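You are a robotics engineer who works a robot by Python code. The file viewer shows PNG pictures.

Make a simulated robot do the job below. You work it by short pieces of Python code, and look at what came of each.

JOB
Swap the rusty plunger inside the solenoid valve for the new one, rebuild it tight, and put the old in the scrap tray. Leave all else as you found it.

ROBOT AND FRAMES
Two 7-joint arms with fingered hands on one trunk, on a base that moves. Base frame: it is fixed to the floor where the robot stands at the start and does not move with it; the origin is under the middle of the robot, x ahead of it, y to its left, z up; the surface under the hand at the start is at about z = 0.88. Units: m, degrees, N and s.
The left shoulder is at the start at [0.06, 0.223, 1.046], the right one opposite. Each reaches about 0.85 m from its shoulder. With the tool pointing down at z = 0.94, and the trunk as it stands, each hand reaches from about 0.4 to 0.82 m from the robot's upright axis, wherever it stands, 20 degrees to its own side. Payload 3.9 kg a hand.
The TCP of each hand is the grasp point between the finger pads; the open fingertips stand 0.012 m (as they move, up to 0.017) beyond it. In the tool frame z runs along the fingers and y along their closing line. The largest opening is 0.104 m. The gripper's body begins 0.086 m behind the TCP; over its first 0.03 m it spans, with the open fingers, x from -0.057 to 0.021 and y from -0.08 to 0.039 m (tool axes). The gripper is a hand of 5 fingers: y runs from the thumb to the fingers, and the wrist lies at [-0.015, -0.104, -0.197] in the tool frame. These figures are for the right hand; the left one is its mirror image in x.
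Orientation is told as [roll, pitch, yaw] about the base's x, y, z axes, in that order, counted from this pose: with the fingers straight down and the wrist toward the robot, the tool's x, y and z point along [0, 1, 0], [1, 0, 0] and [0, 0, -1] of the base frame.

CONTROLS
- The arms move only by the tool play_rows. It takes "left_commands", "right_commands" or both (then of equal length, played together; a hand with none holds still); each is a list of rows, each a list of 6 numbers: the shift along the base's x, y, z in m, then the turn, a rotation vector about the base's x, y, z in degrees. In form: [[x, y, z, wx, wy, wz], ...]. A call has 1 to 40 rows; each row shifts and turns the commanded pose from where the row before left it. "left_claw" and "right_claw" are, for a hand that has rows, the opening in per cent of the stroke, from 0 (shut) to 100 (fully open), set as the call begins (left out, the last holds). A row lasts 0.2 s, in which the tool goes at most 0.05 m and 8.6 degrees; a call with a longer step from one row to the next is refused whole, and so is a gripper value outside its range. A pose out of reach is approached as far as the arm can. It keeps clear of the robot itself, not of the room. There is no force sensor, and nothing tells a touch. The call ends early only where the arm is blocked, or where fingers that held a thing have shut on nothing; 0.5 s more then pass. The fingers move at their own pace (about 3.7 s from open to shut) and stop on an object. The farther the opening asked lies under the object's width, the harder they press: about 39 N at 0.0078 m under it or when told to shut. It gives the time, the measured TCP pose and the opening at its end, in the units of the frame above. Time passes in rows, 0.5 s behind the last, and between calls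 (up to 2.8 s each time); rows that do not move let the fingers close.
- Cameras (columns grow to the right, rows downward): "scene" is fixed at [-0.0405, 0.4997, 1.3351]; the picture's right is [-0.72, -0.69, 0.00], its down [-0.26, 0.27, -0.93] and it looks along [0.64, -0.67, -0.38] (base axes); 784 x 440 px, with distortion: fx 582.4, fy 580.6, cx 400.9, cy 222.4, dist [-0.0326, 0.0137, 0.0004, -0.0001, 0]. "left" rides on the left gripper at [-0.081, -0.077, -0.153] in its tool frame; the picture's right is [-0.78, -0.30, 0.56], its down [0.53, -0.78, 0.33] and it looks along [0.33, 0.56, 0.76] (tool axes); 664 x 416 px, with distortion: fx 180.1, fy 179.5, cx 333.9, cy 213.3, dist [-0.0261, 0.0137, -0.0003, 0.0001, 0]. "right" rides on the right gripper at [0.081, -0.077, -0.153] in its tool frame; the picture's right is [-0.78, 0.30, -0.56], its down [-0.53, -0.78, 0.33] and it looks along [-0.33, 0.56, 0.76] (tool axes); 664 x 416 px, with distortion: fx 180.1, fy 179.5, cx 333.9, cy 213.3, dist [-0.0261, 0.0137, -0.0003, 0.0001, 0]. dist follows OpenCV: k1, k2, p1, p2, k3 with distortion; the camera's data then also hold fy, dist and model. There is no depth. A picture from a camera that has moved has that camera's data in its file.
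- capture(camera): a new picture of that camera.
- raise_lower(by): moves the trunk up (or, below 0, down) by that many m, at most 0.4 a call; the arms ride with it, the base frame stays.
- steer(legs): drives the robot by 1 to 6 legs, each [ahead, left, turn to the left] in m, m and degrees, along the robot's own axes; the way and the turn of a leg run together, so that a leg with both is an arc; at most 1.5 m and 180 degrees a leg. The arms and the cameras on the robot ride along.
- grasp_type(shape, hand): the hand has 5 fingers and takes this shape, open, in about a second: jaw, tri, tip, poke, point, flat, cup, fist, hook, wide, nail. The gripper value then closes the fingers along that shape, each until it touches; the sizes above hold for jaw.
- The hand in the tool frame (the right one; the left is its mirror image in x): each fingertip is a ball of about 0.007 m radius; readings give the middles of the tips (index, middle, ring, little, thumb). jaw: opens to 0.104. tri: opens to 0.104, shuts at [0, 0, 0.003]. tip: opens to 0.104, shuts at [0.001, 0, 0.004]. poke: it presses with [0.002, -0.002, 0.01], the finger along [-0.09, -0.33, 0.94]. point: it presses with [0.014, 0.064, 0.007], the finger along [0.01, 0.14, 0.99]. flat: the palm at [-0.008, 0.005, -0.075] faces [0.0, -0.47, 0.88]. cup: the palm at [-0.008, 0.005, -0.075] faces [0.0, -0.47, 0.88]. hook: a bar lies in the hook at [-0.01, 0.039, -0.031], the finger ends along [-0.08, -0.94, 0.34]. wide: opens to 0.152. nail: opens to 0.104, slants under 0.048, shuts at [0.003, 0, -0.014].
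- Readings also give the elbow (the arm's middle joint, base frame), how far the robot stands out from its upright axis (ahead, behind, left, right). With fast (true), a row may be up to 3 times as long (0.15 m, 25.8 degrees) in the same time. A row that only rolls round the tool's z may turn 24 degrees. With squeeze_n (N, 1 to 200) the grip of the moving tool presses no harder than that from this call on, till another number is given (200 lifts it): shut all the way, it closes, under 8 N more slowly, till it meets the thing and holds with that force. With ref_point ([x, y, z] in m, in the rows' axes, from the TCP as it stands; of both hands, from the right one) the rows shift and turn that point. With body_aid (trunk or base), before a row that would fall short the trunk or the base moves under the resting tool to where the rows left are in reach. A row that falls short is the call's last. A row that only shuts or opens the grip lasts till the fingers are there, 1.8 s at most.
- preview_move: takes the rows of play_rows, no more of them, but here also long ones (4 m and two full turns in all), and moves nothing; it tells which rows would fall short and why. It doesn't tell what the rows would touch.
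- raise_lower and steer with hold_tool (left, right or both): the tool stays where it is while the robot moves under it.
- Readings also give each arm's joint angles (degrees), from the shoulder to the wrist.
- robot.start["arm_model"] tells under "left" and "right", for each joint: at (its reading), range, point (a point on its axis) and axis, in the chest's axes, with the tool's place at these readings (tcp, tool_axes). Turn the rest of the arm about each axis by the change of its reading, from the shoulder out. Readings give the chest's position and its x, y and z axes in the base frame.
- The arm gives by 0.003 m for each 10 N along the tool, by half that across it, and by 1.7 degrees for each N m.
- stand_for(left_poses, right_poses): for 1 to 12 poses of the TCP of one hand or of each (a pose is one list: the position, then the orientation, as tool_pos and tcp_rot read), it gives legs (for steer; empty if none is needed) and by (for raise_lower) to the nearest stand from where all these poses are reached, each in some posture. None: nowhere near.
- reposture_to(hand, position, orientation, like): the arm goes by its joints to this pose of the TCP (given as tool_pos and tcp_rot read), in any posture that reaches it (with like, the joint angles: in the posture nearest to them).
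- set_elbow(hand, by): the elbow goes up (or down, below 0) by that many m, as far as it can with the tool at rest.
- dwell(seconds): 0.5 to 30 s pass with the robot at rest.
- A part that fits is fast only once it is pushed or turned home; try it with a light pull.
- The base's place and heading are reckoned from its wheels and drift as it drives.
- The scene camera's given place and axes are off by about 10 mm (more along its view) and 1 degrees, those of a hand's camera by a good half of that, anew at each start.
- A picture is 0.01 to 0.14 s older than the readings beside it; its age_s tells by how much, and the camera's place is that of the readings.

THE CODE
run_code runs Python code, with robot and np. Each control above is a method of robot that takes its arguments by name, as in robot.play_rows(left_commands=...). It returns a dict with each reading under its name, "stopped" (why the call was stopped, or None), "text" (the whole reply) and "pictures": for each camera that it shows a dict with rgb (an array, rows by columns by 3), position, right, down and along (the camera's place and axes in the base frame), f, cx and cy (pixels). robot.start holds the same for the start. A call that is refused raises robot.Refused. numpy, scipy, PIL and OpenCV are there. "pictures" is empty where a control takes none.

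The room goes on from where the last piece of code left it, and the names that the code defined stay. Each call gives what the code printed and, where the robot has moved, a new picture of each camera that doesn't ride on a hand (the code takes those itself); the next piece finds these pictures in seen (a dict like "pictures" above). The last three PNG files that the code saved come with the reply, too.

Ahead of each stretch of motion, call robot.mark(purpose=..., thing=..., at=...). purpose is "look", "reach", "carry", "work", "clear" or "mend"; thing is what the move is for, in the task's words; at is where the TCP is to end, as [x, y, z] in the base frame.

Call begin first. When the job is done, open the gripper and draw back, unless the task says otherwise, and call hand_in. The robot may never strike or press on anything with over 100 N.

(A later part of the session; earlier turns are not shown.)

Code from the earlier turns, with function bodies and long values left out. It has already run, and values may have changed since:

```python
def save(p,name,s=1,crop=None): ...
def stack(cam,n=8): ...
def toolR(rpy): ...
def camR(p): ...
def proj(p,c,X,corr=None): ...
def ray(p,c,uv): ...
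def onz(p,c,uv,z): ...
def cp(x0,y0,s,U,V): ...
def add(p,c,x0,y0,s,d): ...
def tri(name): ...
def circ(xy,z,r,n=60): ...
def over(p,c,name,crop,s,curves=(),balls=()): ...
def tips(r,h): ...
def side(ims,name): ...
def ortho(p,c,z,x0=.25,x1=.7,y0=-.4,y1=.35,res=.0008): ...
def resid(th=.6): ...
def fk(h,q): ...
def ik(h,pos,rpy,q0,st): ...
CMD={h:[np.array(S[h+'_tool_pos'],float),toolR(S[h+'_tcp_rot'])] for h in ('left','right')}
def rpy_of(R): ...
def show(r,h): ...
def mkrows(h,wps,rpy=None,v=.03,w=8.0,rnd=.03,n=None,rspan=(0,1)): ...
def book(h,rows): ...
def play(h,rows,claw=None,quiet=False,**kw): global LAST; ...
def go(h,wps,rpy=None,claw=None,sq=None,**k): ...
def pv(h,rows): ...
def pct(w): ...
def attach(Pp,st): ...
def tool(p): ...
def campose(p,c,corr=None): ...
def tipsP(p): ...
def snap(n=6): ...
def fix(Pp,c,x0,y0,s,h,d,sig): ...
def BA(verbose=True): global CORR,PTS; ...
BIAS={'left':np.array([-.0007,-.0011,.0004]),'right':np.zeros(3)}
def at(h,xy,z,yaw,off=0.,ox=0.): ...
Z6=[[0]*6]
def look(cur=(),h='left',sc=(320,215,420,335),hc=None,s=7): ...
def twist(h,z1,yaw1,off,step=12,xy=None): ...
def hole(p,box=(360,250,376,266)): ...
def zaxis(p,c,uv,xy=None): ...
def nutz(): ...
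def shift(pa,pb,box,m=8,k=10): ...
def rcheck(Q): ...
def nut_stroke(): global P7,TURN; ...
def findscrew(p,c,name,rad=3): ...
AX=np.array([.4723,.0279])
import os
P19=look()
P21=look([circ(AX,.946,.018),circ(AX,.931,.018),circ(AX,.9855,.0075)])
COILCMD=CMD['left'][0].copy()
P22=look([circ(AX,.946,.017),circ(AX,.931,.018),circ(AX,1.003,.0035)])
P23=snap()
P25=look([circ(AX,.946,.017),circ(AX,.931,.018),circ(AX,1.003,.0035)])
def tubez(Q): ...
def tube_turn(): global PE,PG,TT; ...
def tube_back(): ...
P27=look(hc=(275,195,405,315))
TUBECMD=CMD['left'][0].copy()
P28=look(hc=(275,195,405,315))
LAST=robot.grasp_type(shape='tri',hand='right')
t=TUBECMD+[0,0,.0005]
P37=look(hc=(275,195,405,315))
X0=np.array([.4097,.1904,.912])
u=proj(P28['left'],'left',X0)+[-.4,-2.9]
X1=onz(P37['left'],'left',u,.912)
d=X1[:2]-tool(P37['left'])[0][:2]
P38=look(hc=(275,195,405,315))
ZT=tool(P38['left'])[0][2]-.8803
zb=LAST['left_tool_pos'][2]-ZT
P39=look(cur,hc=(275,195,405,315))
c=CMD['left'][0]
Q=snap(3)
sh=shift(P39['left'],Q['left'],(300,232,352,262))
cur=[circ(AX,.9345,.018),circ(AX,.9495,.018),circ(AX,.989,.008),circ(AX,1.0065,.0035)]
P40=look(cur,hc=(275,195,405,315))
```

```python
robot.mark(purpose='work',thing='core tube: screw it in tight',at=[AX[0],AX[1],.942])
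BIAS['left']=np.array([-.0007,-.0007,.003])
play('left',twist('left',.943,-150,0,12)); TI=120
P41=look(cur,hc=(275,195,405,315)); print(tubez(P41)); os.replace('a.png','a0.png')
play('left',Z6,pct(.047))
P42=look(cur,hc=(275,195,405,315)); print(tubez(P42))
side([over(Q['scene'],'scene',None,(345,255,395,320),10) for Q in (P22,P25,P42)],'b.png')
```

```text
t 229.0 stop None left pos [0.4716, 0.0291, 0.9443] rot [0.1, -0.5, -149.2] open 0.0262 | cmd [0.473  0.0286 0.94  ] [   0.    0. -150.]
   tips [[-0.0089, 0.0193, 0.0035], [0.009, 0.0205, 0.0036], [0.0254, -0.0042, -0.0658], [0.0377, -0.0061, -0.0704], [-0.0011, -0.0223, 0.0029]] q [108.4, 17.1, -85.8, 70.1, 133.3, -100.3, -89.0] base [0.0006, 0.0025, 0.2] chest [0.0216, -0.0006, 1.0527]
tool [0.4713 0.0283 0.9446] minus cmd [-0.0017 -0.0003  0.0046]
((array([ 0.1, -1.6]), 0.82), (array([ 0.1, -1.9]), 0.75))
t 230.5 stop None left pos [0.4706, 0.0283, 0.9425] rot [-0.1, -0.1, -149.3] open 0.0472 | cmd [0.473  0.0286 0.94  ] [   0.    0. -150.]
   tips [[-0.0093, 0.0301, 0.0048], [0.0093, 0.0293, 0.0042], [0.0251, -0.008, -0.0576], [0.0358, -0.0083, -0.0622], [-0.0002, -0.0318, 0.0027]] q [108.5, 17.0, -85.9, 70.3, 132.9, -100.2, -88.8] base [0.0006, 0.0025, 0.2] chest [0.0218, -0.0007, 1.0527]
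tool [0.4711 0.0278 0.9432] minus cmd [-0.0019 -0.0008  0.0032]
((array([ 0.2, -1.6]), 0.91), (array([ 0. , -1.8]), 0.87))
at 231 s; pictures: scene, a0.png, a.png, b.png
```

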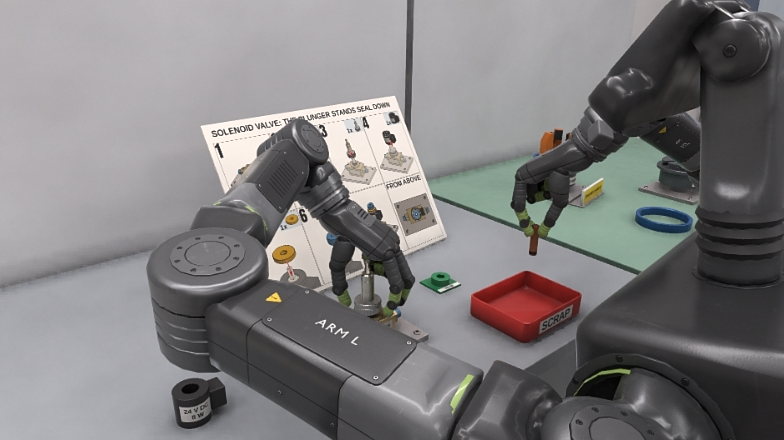

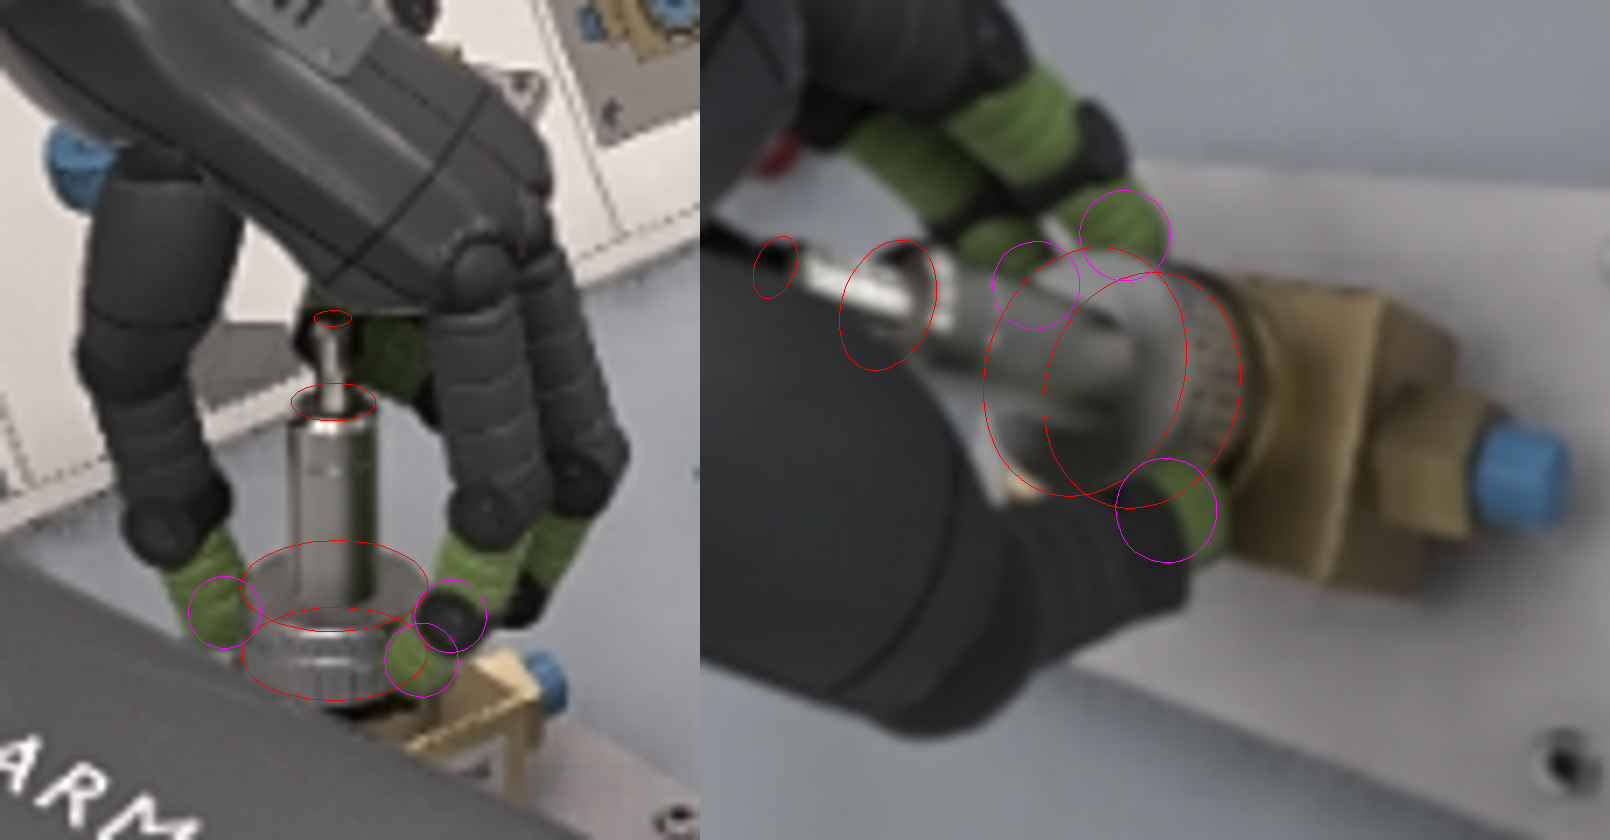

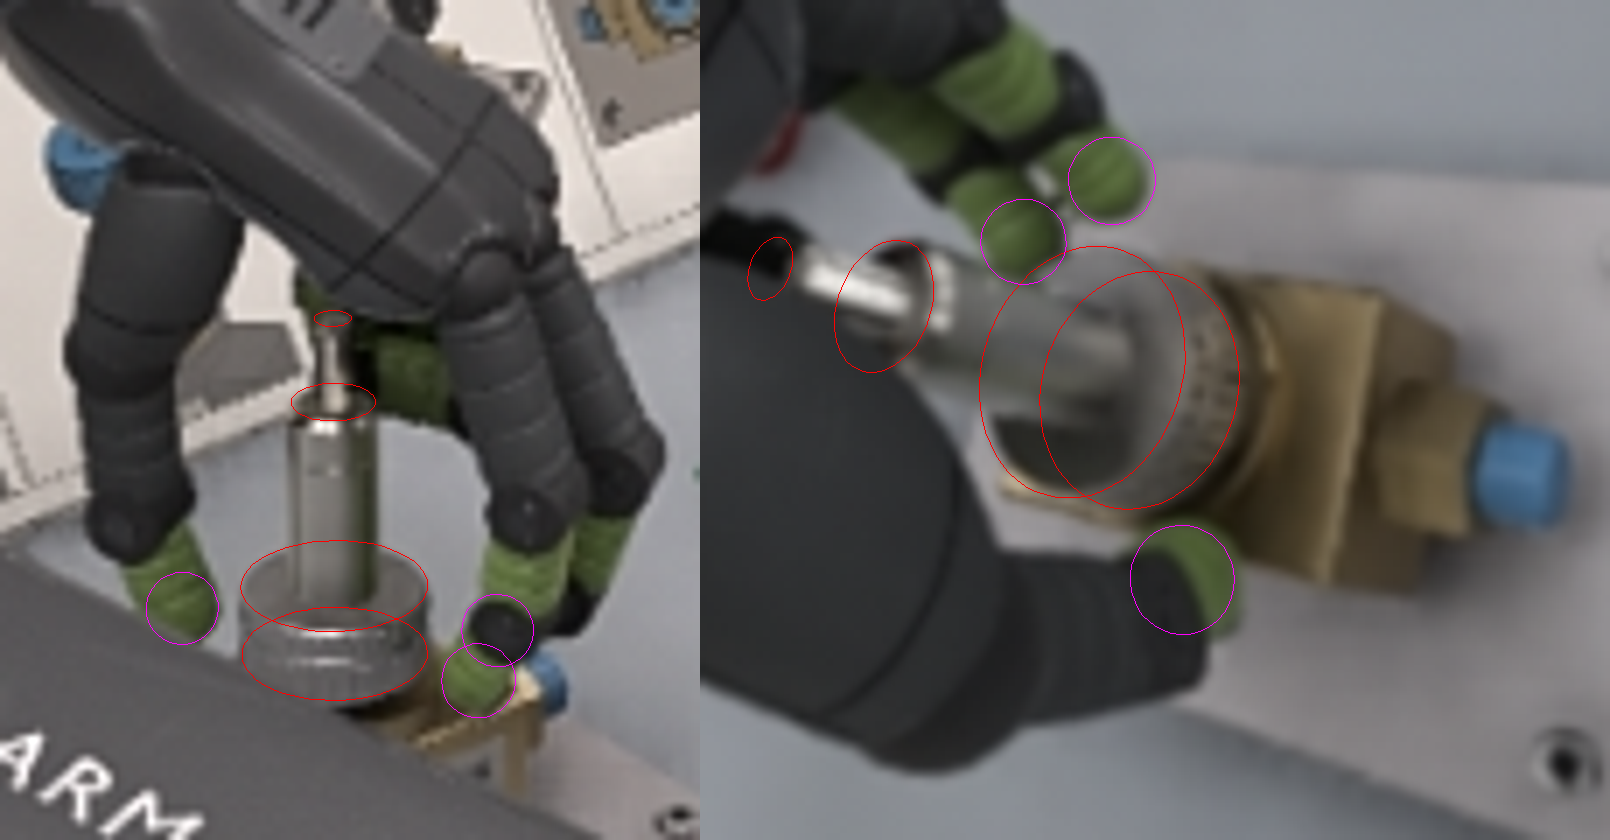

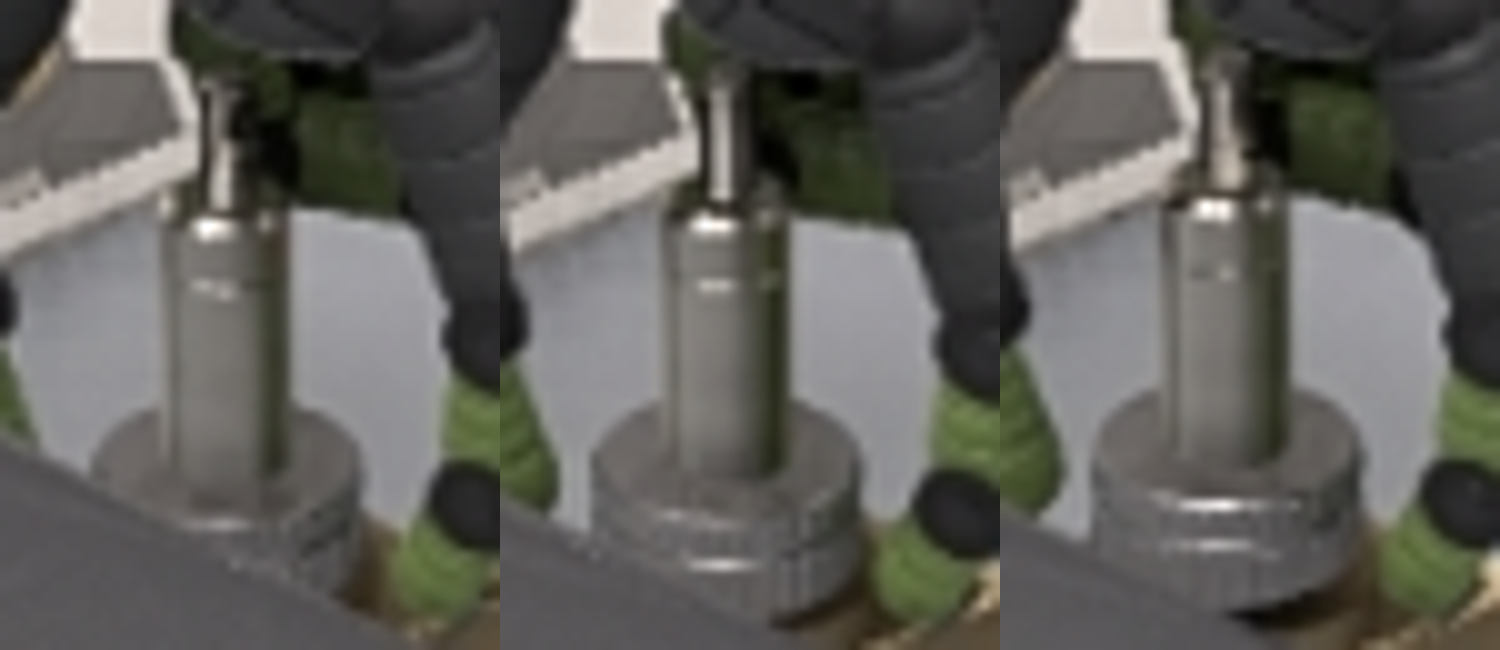

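```python
HIST=[]
def tube_in(sq=25,step=14,opened=False,y0=30):
    global TI,PE,PG
    zg=.9418+max(0,1100-TI)/360*.0012
    if not opened: play('left',Z6,pct(.047),quiet=True)
    play('left',twist('left',zg,y0,0,18),quiet=True)
    play('left',Z6,0,squeeze_n=sq,quiet=True); PG=snap(4)
    play('left',twist('left',zg-.0013,-150,0,step)); TI+=150+y0
    PE=snap(4); HIST.append(PE); print(TI,tubez(PE),tool(PE['left'])[0]-CMD['left'][0])
tube_in(opened=True); tube_in()
```

```text
t 238.3 stop None left pos [0.4721, 0.0288, 0.9445] rot [0.0, -0.6, -149.5] open 0.0252 | cmd [0.473  0.0286 0.9408] [   0.    0. -150.]
   tips [[-0.0092, 0.0203, 0.0036], [0.0104, 0.0199, 0.0035], [0.0245, -0.004, -0.0664], [0.037, -0.0049, -0.0707], [0.0001, -0.0225, 0.0032]] q [108.7, 16.9, -86.5, 69.8, 133.9, -100.3, -89.5] base [0.0006, 0.0025, 0.2] chest [0.0222, -0.0011, 1.0516]
300 ((array([-0.1, -1.1]), 0.79), (array([ 0.3, -1.6]), 0.67)) [-0.0011 -0.      0.0044]
t 247.8 stop None left pos [0.4719, 0.0277, 0.9442] rot [-0.1, -0.4, -149.4] open 0.0246 | cmd [0.473  0.0286 0.9402] [   0.    0. -150.]
   tips [[-0.0078, 0.02, 0.0036], [0.0098, 0.0196, 0.0038], [0.0249, -0.0043, -0.0649], [0.037, -0.0054, -0.0701], [-0.0009, -0.0221, 0.0029]] q [108.5, 16.8, -85.7, 69.9, 133.2, -100.6, -88.8] base [0.0006, 0.0025, 0.2] chest [0.0225, 0.0001, 1.0508]
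480 ((array([-0.1, -0.8]), 0.82), (array([ 0.4, -1.2]), 0.69)) [-0.0007 -0.0011  0.0045]
at 248 s; pictures: scene
```

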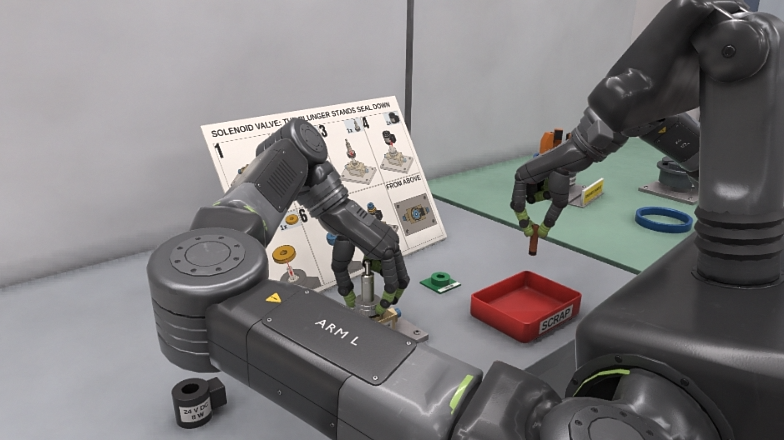

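```python
tube_in(); tube_in()
print(shift(P23['scene'],PE['scene'],(359,272,376,287),5),shift(P23['scene'],PE['scene'],(357,296,378,309),5))
side([over(Q['scene'],'scene',None,(345,255,395,320),10) for Q in (P23,HIST[-2],PE)],'b.png')
side([over(Q['left'],'left',None,(300,215,375,285),10) for Q in (P23,PE)],'a.png')
```

```text
t 257.0 stop None left pos [0.4712, 0.0266, 0.9441] rot [0.3, -0.6, -149.4] open 0.0245 | cmd [0.473  0.0286 0.9396] [   0.    0. -150.]
   tips [[-0.0101, 0.0186, 0.0045], [0.0074, 0.0188, 0.0031], [0.0249, -0.0043, -0.065], [0.0372, -0.0067, -0.0693], [-0.0015, -0.0222, 0.0026]] q [108.5, 17.1, -86.1, 70.2, 133.6, -100.0, -89.3] base [0.0006, 0.0025, 0.2] chest [0.0235, -0.0019, 1.0514]
660 ((array([-0.1, -0.4]), 0.8), (array([ 0.6, -1.1]), 0.65)) [-0.0011 -0.0016  0.005 ]
t 266.3 stop None left pos [0.4713, 0.0278, 0.9433] rot [0.3, -0.3, -149.6] open 0.0245 | cmd [0.473  0.0286 0.939 ] [   0.    0. -150.]
   tips [[-0.0086, 0.0203, 0.0029], [0.0087, 0.0199, 0.0032], [0.0251, -0.0035, -0.0648], [0.0367, -0.0061, -0.0713], [-0.0002, -0.0227, 0.003]] q [108.7, 17.1, -86.8, 70.1, 133.8, -99.8, -89.9] base [0.0006, 0.0025, 0.2] chest [0.0214, -0.0007, 1.0543]
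840 ((array([-0.2, -0.1]), 0.79), (array([ 0.6, -1. ]), 0.68)) [-0.0018 -0.0008  0.0045]
(array([-0.1, -0.3]), 0.82) (array([ 0. , -0.4]), 0.9)
at 266 s; pictures: scene, b.png, a.png
```

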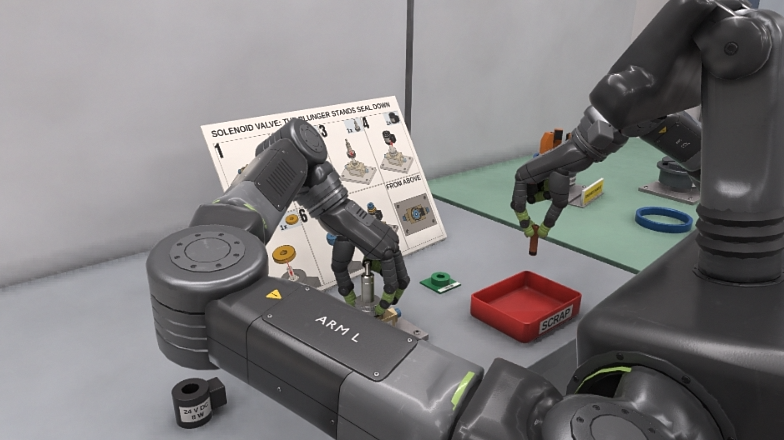

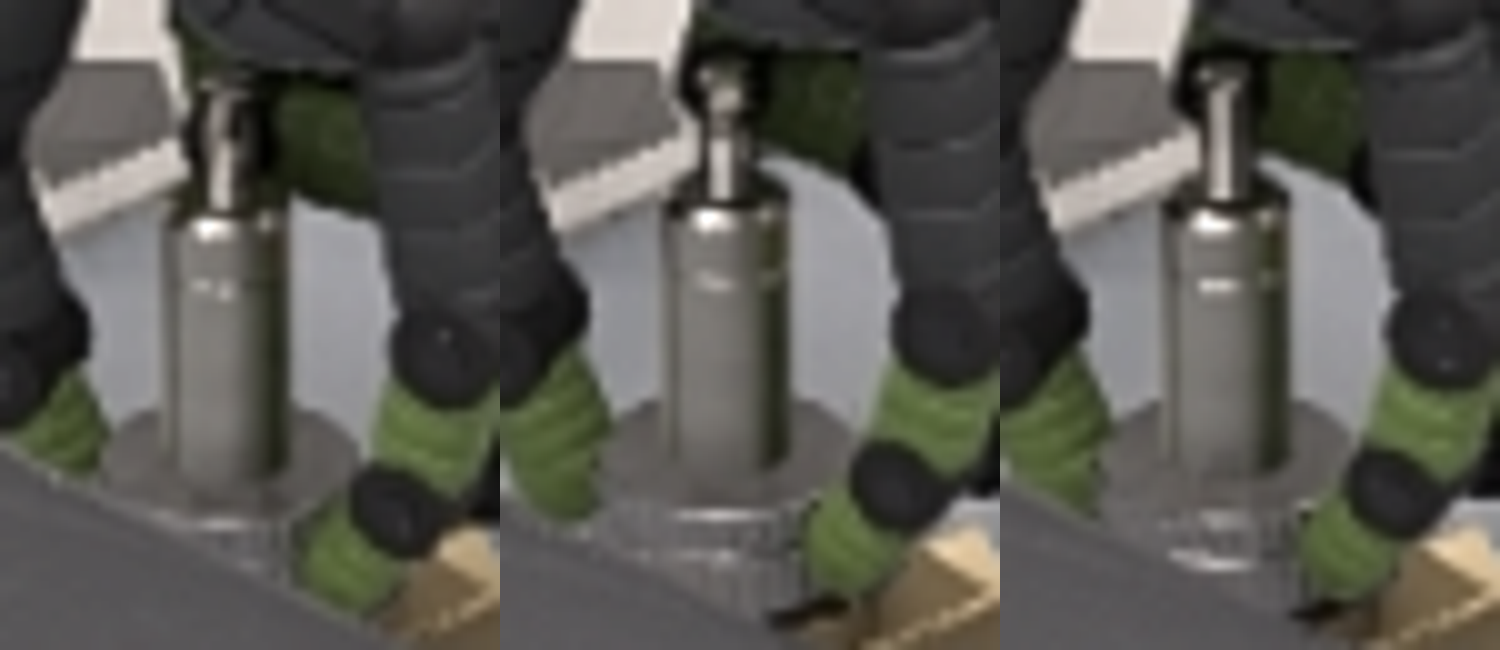

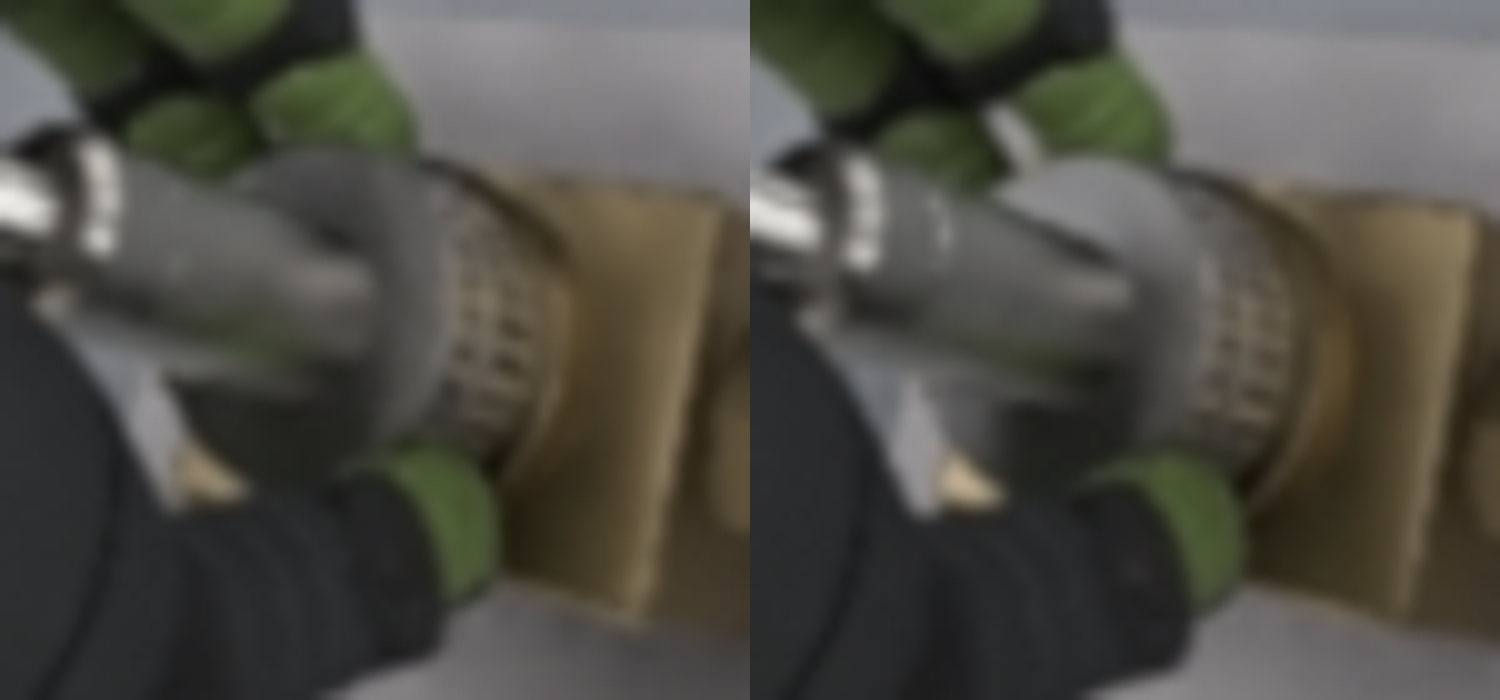

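```python
def tcheck():
    print(shift(P23['scene'],PE['scene'],(359,272,376,287),5),shift(P23['scene'],PE['scene'],(357,296,378,309),5),'vs prev',shift(HIST[-2]['scene'],PE['scene'],(359,272,376,287),5,20))
    print('finger shift',shift(PG['left'],PE['left'],(318,208,340,228)),'thumb',shift(PG['left'],PE['left'],(318,262,348,285)))
    side([over(Q['scene'],'scene',None,(345,255,395,320),10) for Q in (P23,HIST[-2],PE)],'b.png')
    side([over(Q['left'],'left',None,(295,205,375,290),9) for Q in (PG,PE)],'a.png')
tube_in(35,12); tcheck()
```

```text
t 276.3 stop None left pos [0.4724, 0.028, 0.9437] rot [0.3, -0.4, -149.5] open 0.0226 | cmd [0.473  0.0286 0.9384] [   0.    0. -150.]
   tips [[-0.0107, 0.0187, 0.004], [0.0099, 0.0197, 0.0031], [0.0257, -0.0037, -0.0658], [0.0363, -0.0059, -0.0699], [0.0012, -0.0217, 0.0031]] q [108.9, 17.1, -86.5, 70.3, 133.6, -99.8, -89.6] base [0.0006, 0.0025, 0.2] chest [0.0231, -0.001, 1.0507]
1020 ((array([-0.1,  0.2]), 0.74), (array([ 0.5, -0.4]), 0.64)) [-0.0006 -0.0005  0.0057]
(array([ 0.1, -0.1]), 0.81) (array([ 0. , -0.1]), 0.91) vs prev (array([0.1, 0.3]), 0.92)
finger shift (array([0.2, 0.9]), 0.99) thumb (array([-1.7,  0.1]), 0.98)
at 276 s; pictures: scene, b.png, a.png
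```

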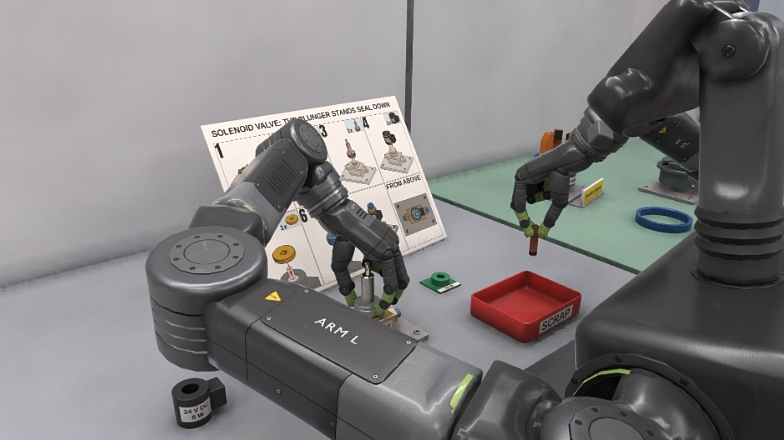

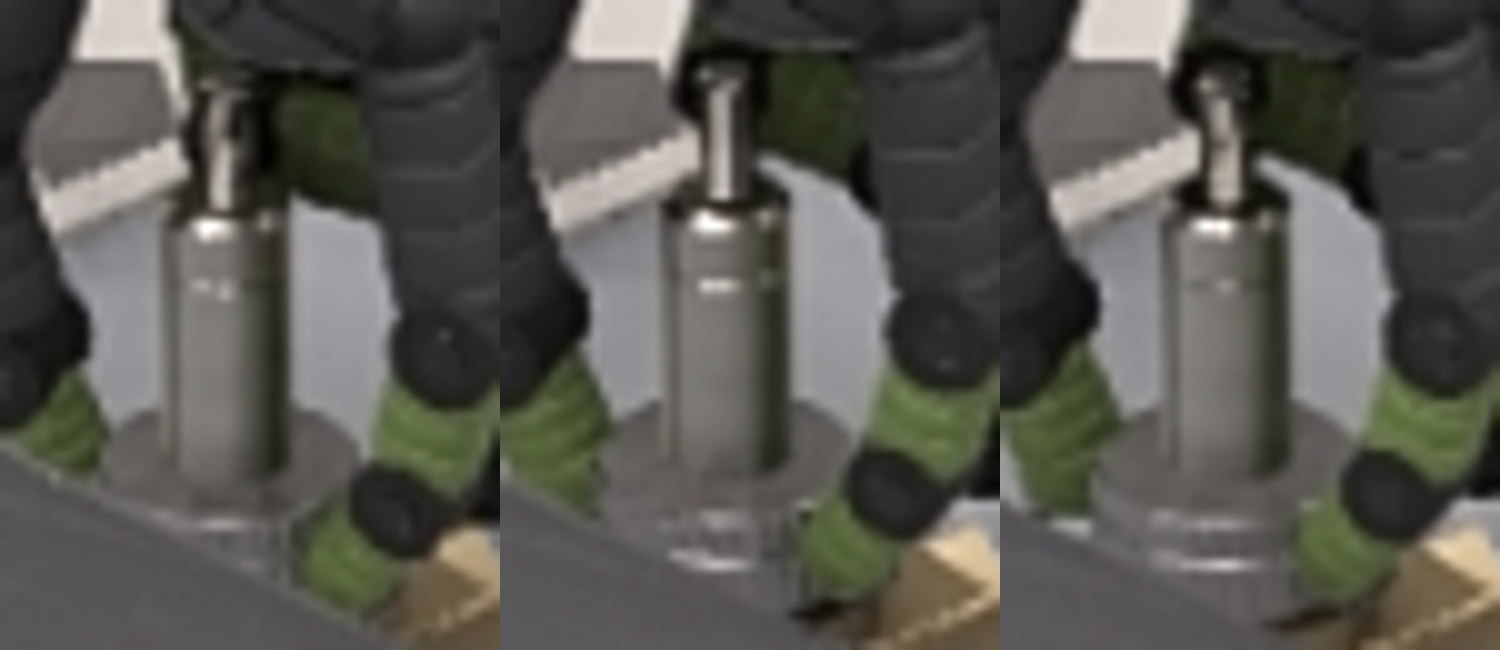

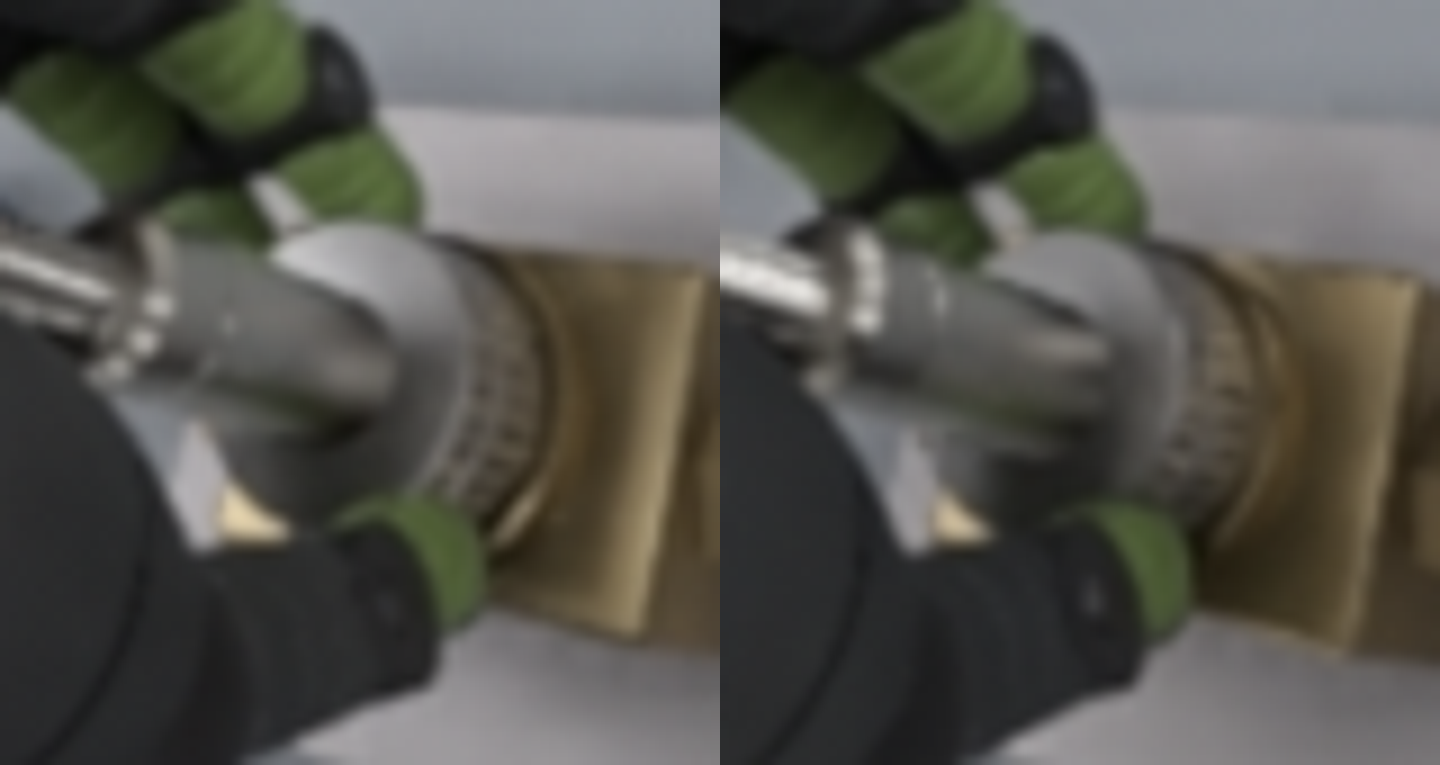

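```python
BIAS['left'][2]=.0038
tube_in(38,9,y0=-40); tcheck()
```

```text
t 284.9 stop None left pos [0.474, 0.0238, 0.9428] rot [0.8, -0.4, -148.2] open 0.0214 | cmd [0.473  0.0286 0.937 ] [   0.    0. -150.]
   tips [[-0.0132, 0.0207, 0.0043], [0.011, 0.0148, 0.0015], [0.0249, -0.0035, -0.0659], [0.0369, -0.0054, -0.0718], [-0.0132, -0.0206, 0.0021]] q [109.2, 17.5, -87.3, 70.6, 134.3, -98.2, -89.2] base [0.0008, 0.0022, 0.2] chest [0.0253, -0.0032, 1.0507]
1130 ((array([-0.1,  0.4]), 0.79), (array([ 0.2, -5. ]), 0.48)) [ 0.0017 -0.0052  0.0051]
(array([0. , 0.1]), 0.87) (array([0.2, 0. ]), 0.94) vs prev (array([-0.05,  0.1 ]), 0.94)
finger shift (array([ 3.7, -2.6]), 0.87) thumb (array([ 8. , -5.5]), 0.78)
at 285 s; pictures: scene, b.png, a.png
```

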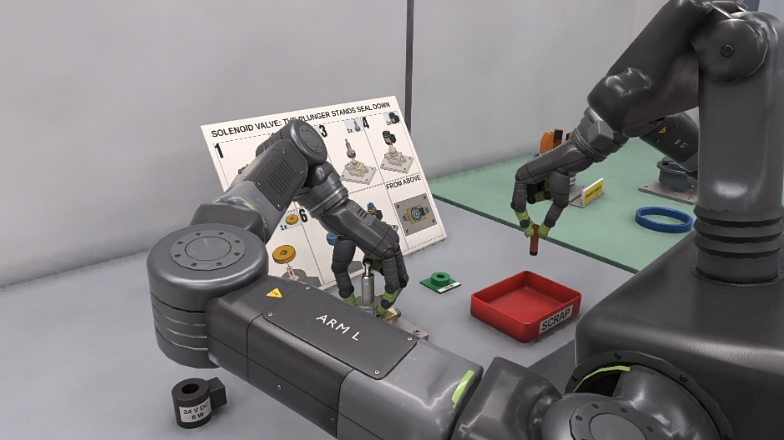

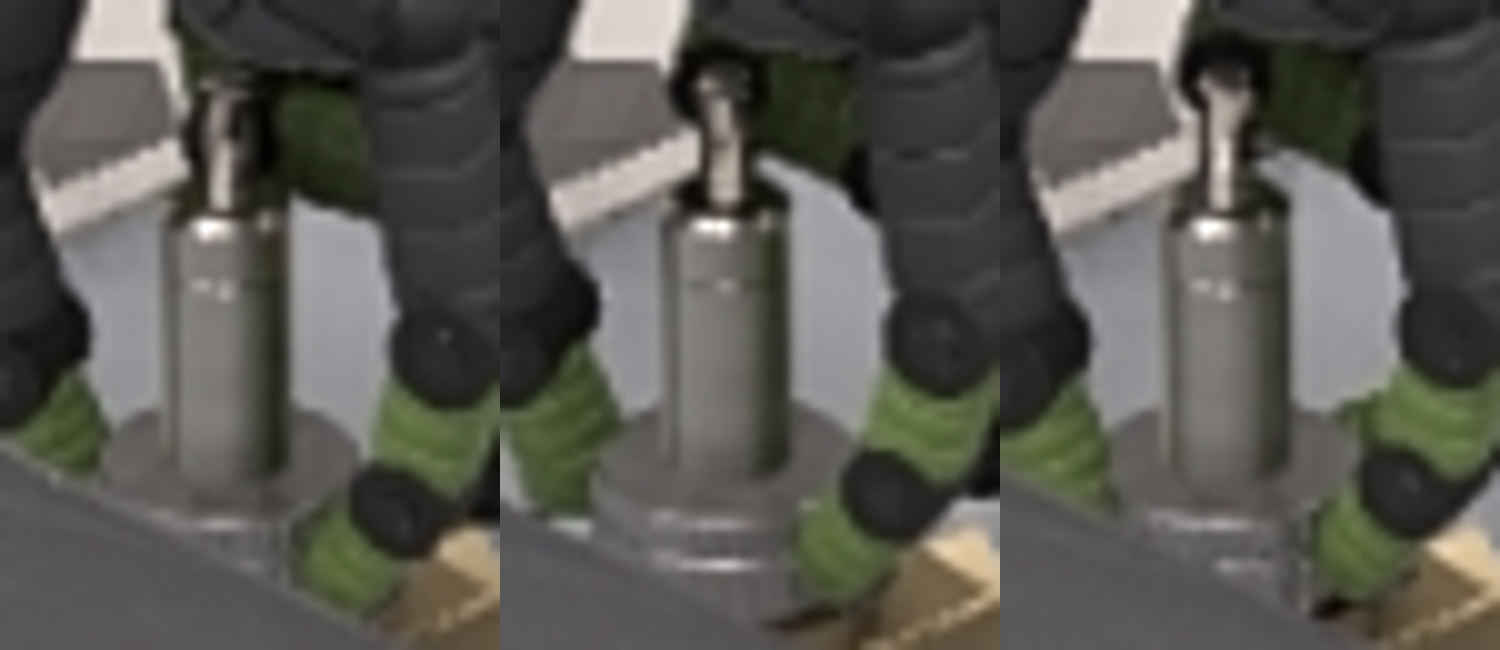

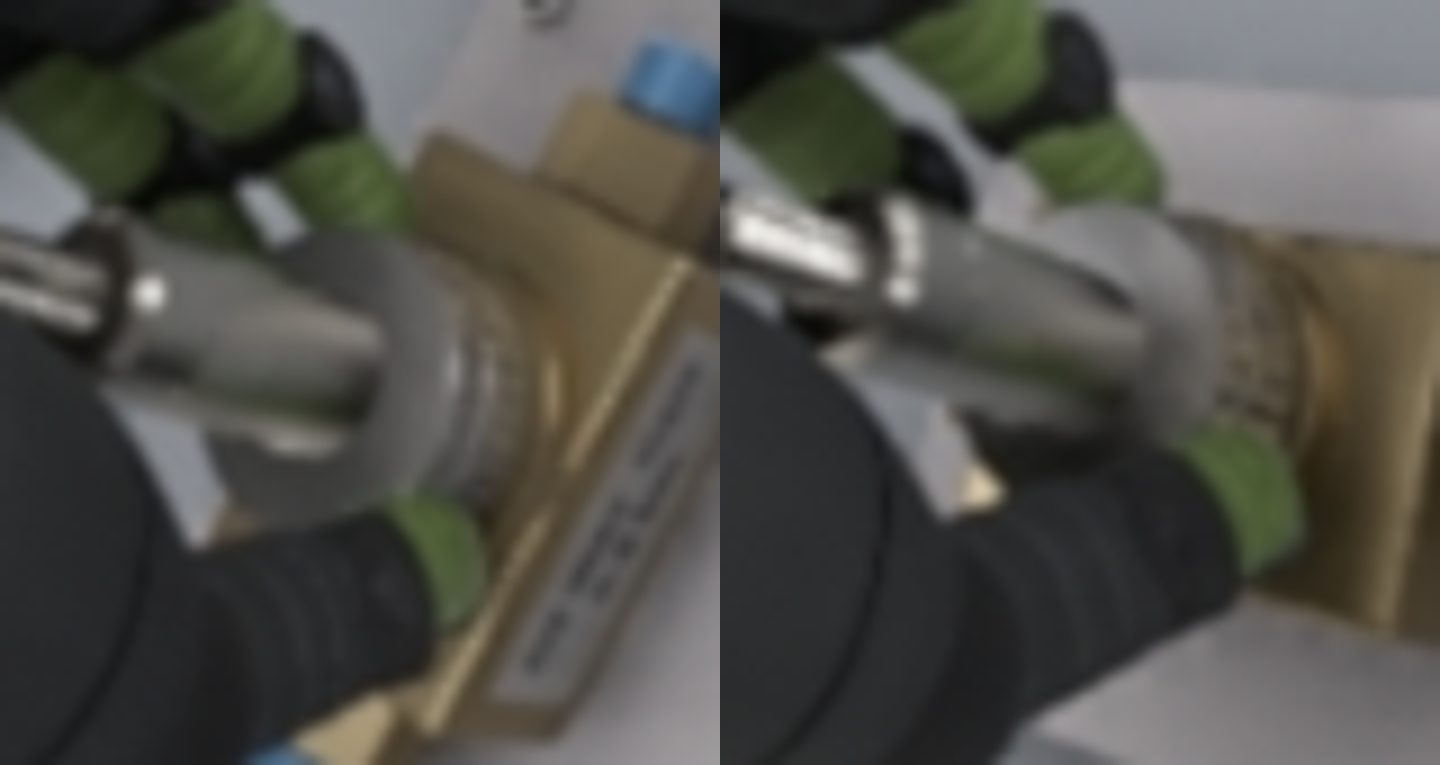

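```python
robot.mark(purpose='clear',thing='core tube',at=[AX[0],AX[1],1.04])
play('left',Z6,pct(.053)); Q=snap(3); print(tool(Q['left'])[0]-CMD['left'][0], 'tube',shift(P22['scene'],Q['scene'],(359,272,376,287),5),'coil',shift(P22['scene'],Q['scene'],(170,378,228,428),5))
uv=hole(Q['scene'],(184,383,198,393)); print(uv,onz(Q['scene'],'scene',uv,.9208), onz(P21['left'],'left',cp(285,195,7,988-700,364),.9208))
robot.mark(purpose='reach',thing='coil',at=[.5,.275,.909])
c=CMD['left'][0]; t=COILCMD+[0,0,-.0005]
rows=mkrows('left',[[c[0],c[1],1.06],[t[0],t[1],1.02],t],[0,0,0],v=.028,w=8.5,rnd=.04,rspan=(.14,.82)); pv('left',rows); print(len(rows))
play('left',rows)
P43=look(); print('coil vs release',shift(P21['left'],P43['left'],(315,232,368,262)))
```

```text
t 286.5 stop None left pos [0.472, 0.0279, 0.9431] rot [0.1, -0.2, -149.6] open 0.0531 | cmd [0.473  0.0286 0.937 ] [   0.    0. -150.]
   tips [[-0.0095, 0.0337, 0.0045], [0.0097, 0.0343, 0.0032], [0.0251, -0.0071, -0.0556], [0.036, -0.0083, -0.0611], [0.0004, -0.0344, 0.0027]] q [109.2, 17.0, -87.6, 70.1, 134.1, -99.5, -90.0] base [0.0006, 0.0025, 0.2] chest [0.0222, -0.0006, 1.0523]
[-0.0006 -0.0008  0.0056] tube (array([0., 0.]), 0.99) coil (array([0., 0.]), 1.0)
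[186.2977 390.517 ] [0.4978 0.2802 0.9208] [0.498  0.2741 0.9208]
every row is in reach
28
t 293.0 stop None left pos [0.4972, 0.2746, 0.9106] rot [0.0, 0.0, 0.2] open 0.0531 | cmd [0.5008 0.2755 0.9059] [ 0.  0. -0.]
   tips [[-0.0095, 0.0337, 0.0045], [0.0097, 0.0343, 0.0032], [0.0251, -0.0071, -0.0556], [0.036, -0.0083, -0.0611], [0.0004, -0.0344, 0.0027]] q [132.9, 65.9, -116.6, 121.1, 71.6, -65.4, 59.9] base [0.0006, 0.0025, 0.2] chest [0.0216, -0.0002, 1.0527]
tool [0.4984 0.2742 0.9109] minus cmd [-0.0024 -0.0013  0.005 ]
coil vs release (array([ 0.1, -0.9]), 0.99)
at 293 s; pictures: scene, a.png
```

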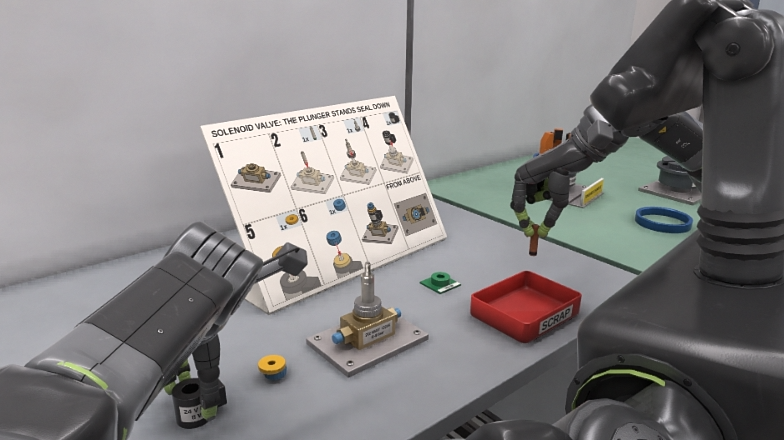

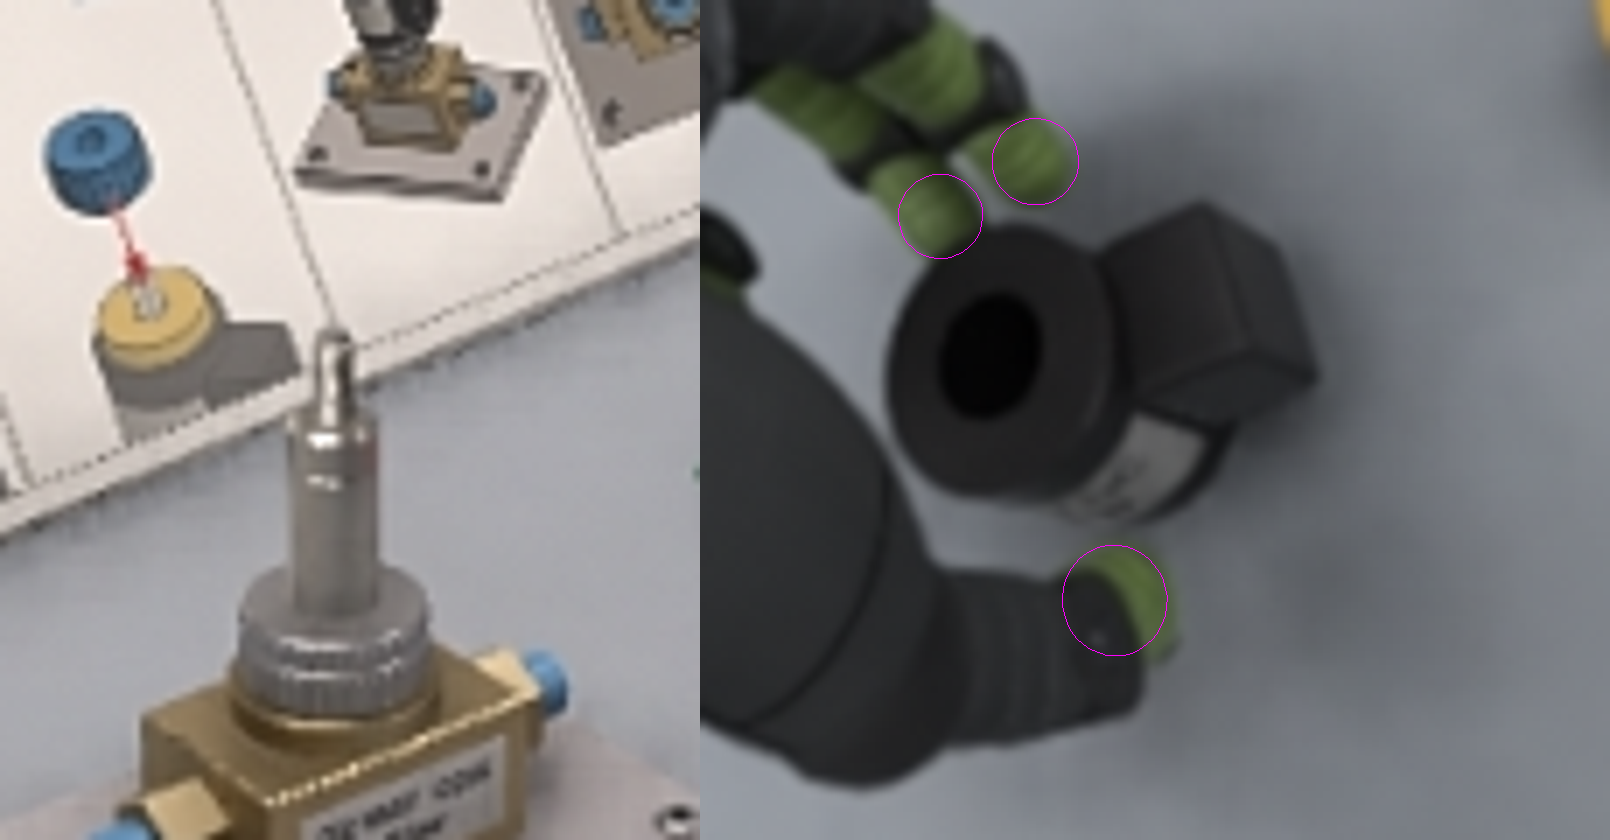

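```python
BIAS['left']=np.array([-.0016,-.0012,.005])
play('left',[[.0012,0,-.0018,0,0,0]]+Z6*5,0,squeeze_n=18)
P44=snap(); ZC=tool(P44['left'])[0][2]-.8803; print(ZC,'in hand vs first grip',shift(P19['left'],P44['left'],(315,232,368,255)))
robot.mark(purpose='carry',thing='coil: slide it onto the tube',at=[AX[0],AX[1],.975])
c=CMD['left'][0]
go('left',[[c[0],c[1],1.055],at('left',AX,1.07,0,.0003),at('left',AX,1.023,0,.0003)],v=.024,rnd=.05)
zb=LAST['left_tool_pos'][2]-ZC
cur=[circ(AX,.946,.018),circ(AX,zb,.0195),circ(AX,zb+.0405,.0195),circ(AX,zb+.0405,.0095)]
P45=look(cur); print('in hand vs first grip',shift(P19['left'],P45['left'],(315,232,368,255)))
over(P45['right'],'right','b.png',(180,0,290,130),7,cur)
```

```text
t 294.7 stop None left pos [0.4996, 0.2729, 0.9088] rot [0.0, 0.0, 0.1] open 0.0318 | cmd [0.502  0.2755 0.9041] [ 0.  0. -0.]
   tips [[-0.0093, 0.0211, 0.0043], [0.0089, 0.0232, 0.0028], [0.0257, -0.0072, -0.0606], [0.0365, -0.008, -0.0661], [-0.0002, -0.0243, 0.0031]] q [132.5, 65.7, -116.6, 120.9, 71.3, -65.2, 60.1] base [0.0006, 0.0025, 0.2] chest [0.0217, -0.0002, 1.0527]
0.028822641594356324 in hand vs first grip (array([-1.8,  0.8]), 0.92)
t 300.1 stop None left pos [0.472, 0.0278, 1.0239] rot [0.1, 0.0, 0.2] open 0.031 | cmd [0.4736 0.0291 1.018 ] [ 0.  0. -0.]
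   tips [[-0.0076, 0.0203, 0.0042], [0.0099, 0.0231, 0.0031], [0.0254, -0.0044, -0.065], [0.037, -0.0052, -0.071], [-0.0002, -0.0243, 0.0031]] q [143.4, 23.3, -105.4, 109.9, 91.1, -76.0, 86.0] base [0.0006, 0.0025, 0.2] chest [0.0213, -0.001, 1.052]
tool [0.4722 0.0275 1.0237] minus cmd [-0.0014 -0.0016  0.0057]
in hand vs first grip (array([-1.9,  1.1]), 0.97)
at 300 s; pictures: scene, a.png, b.png
```

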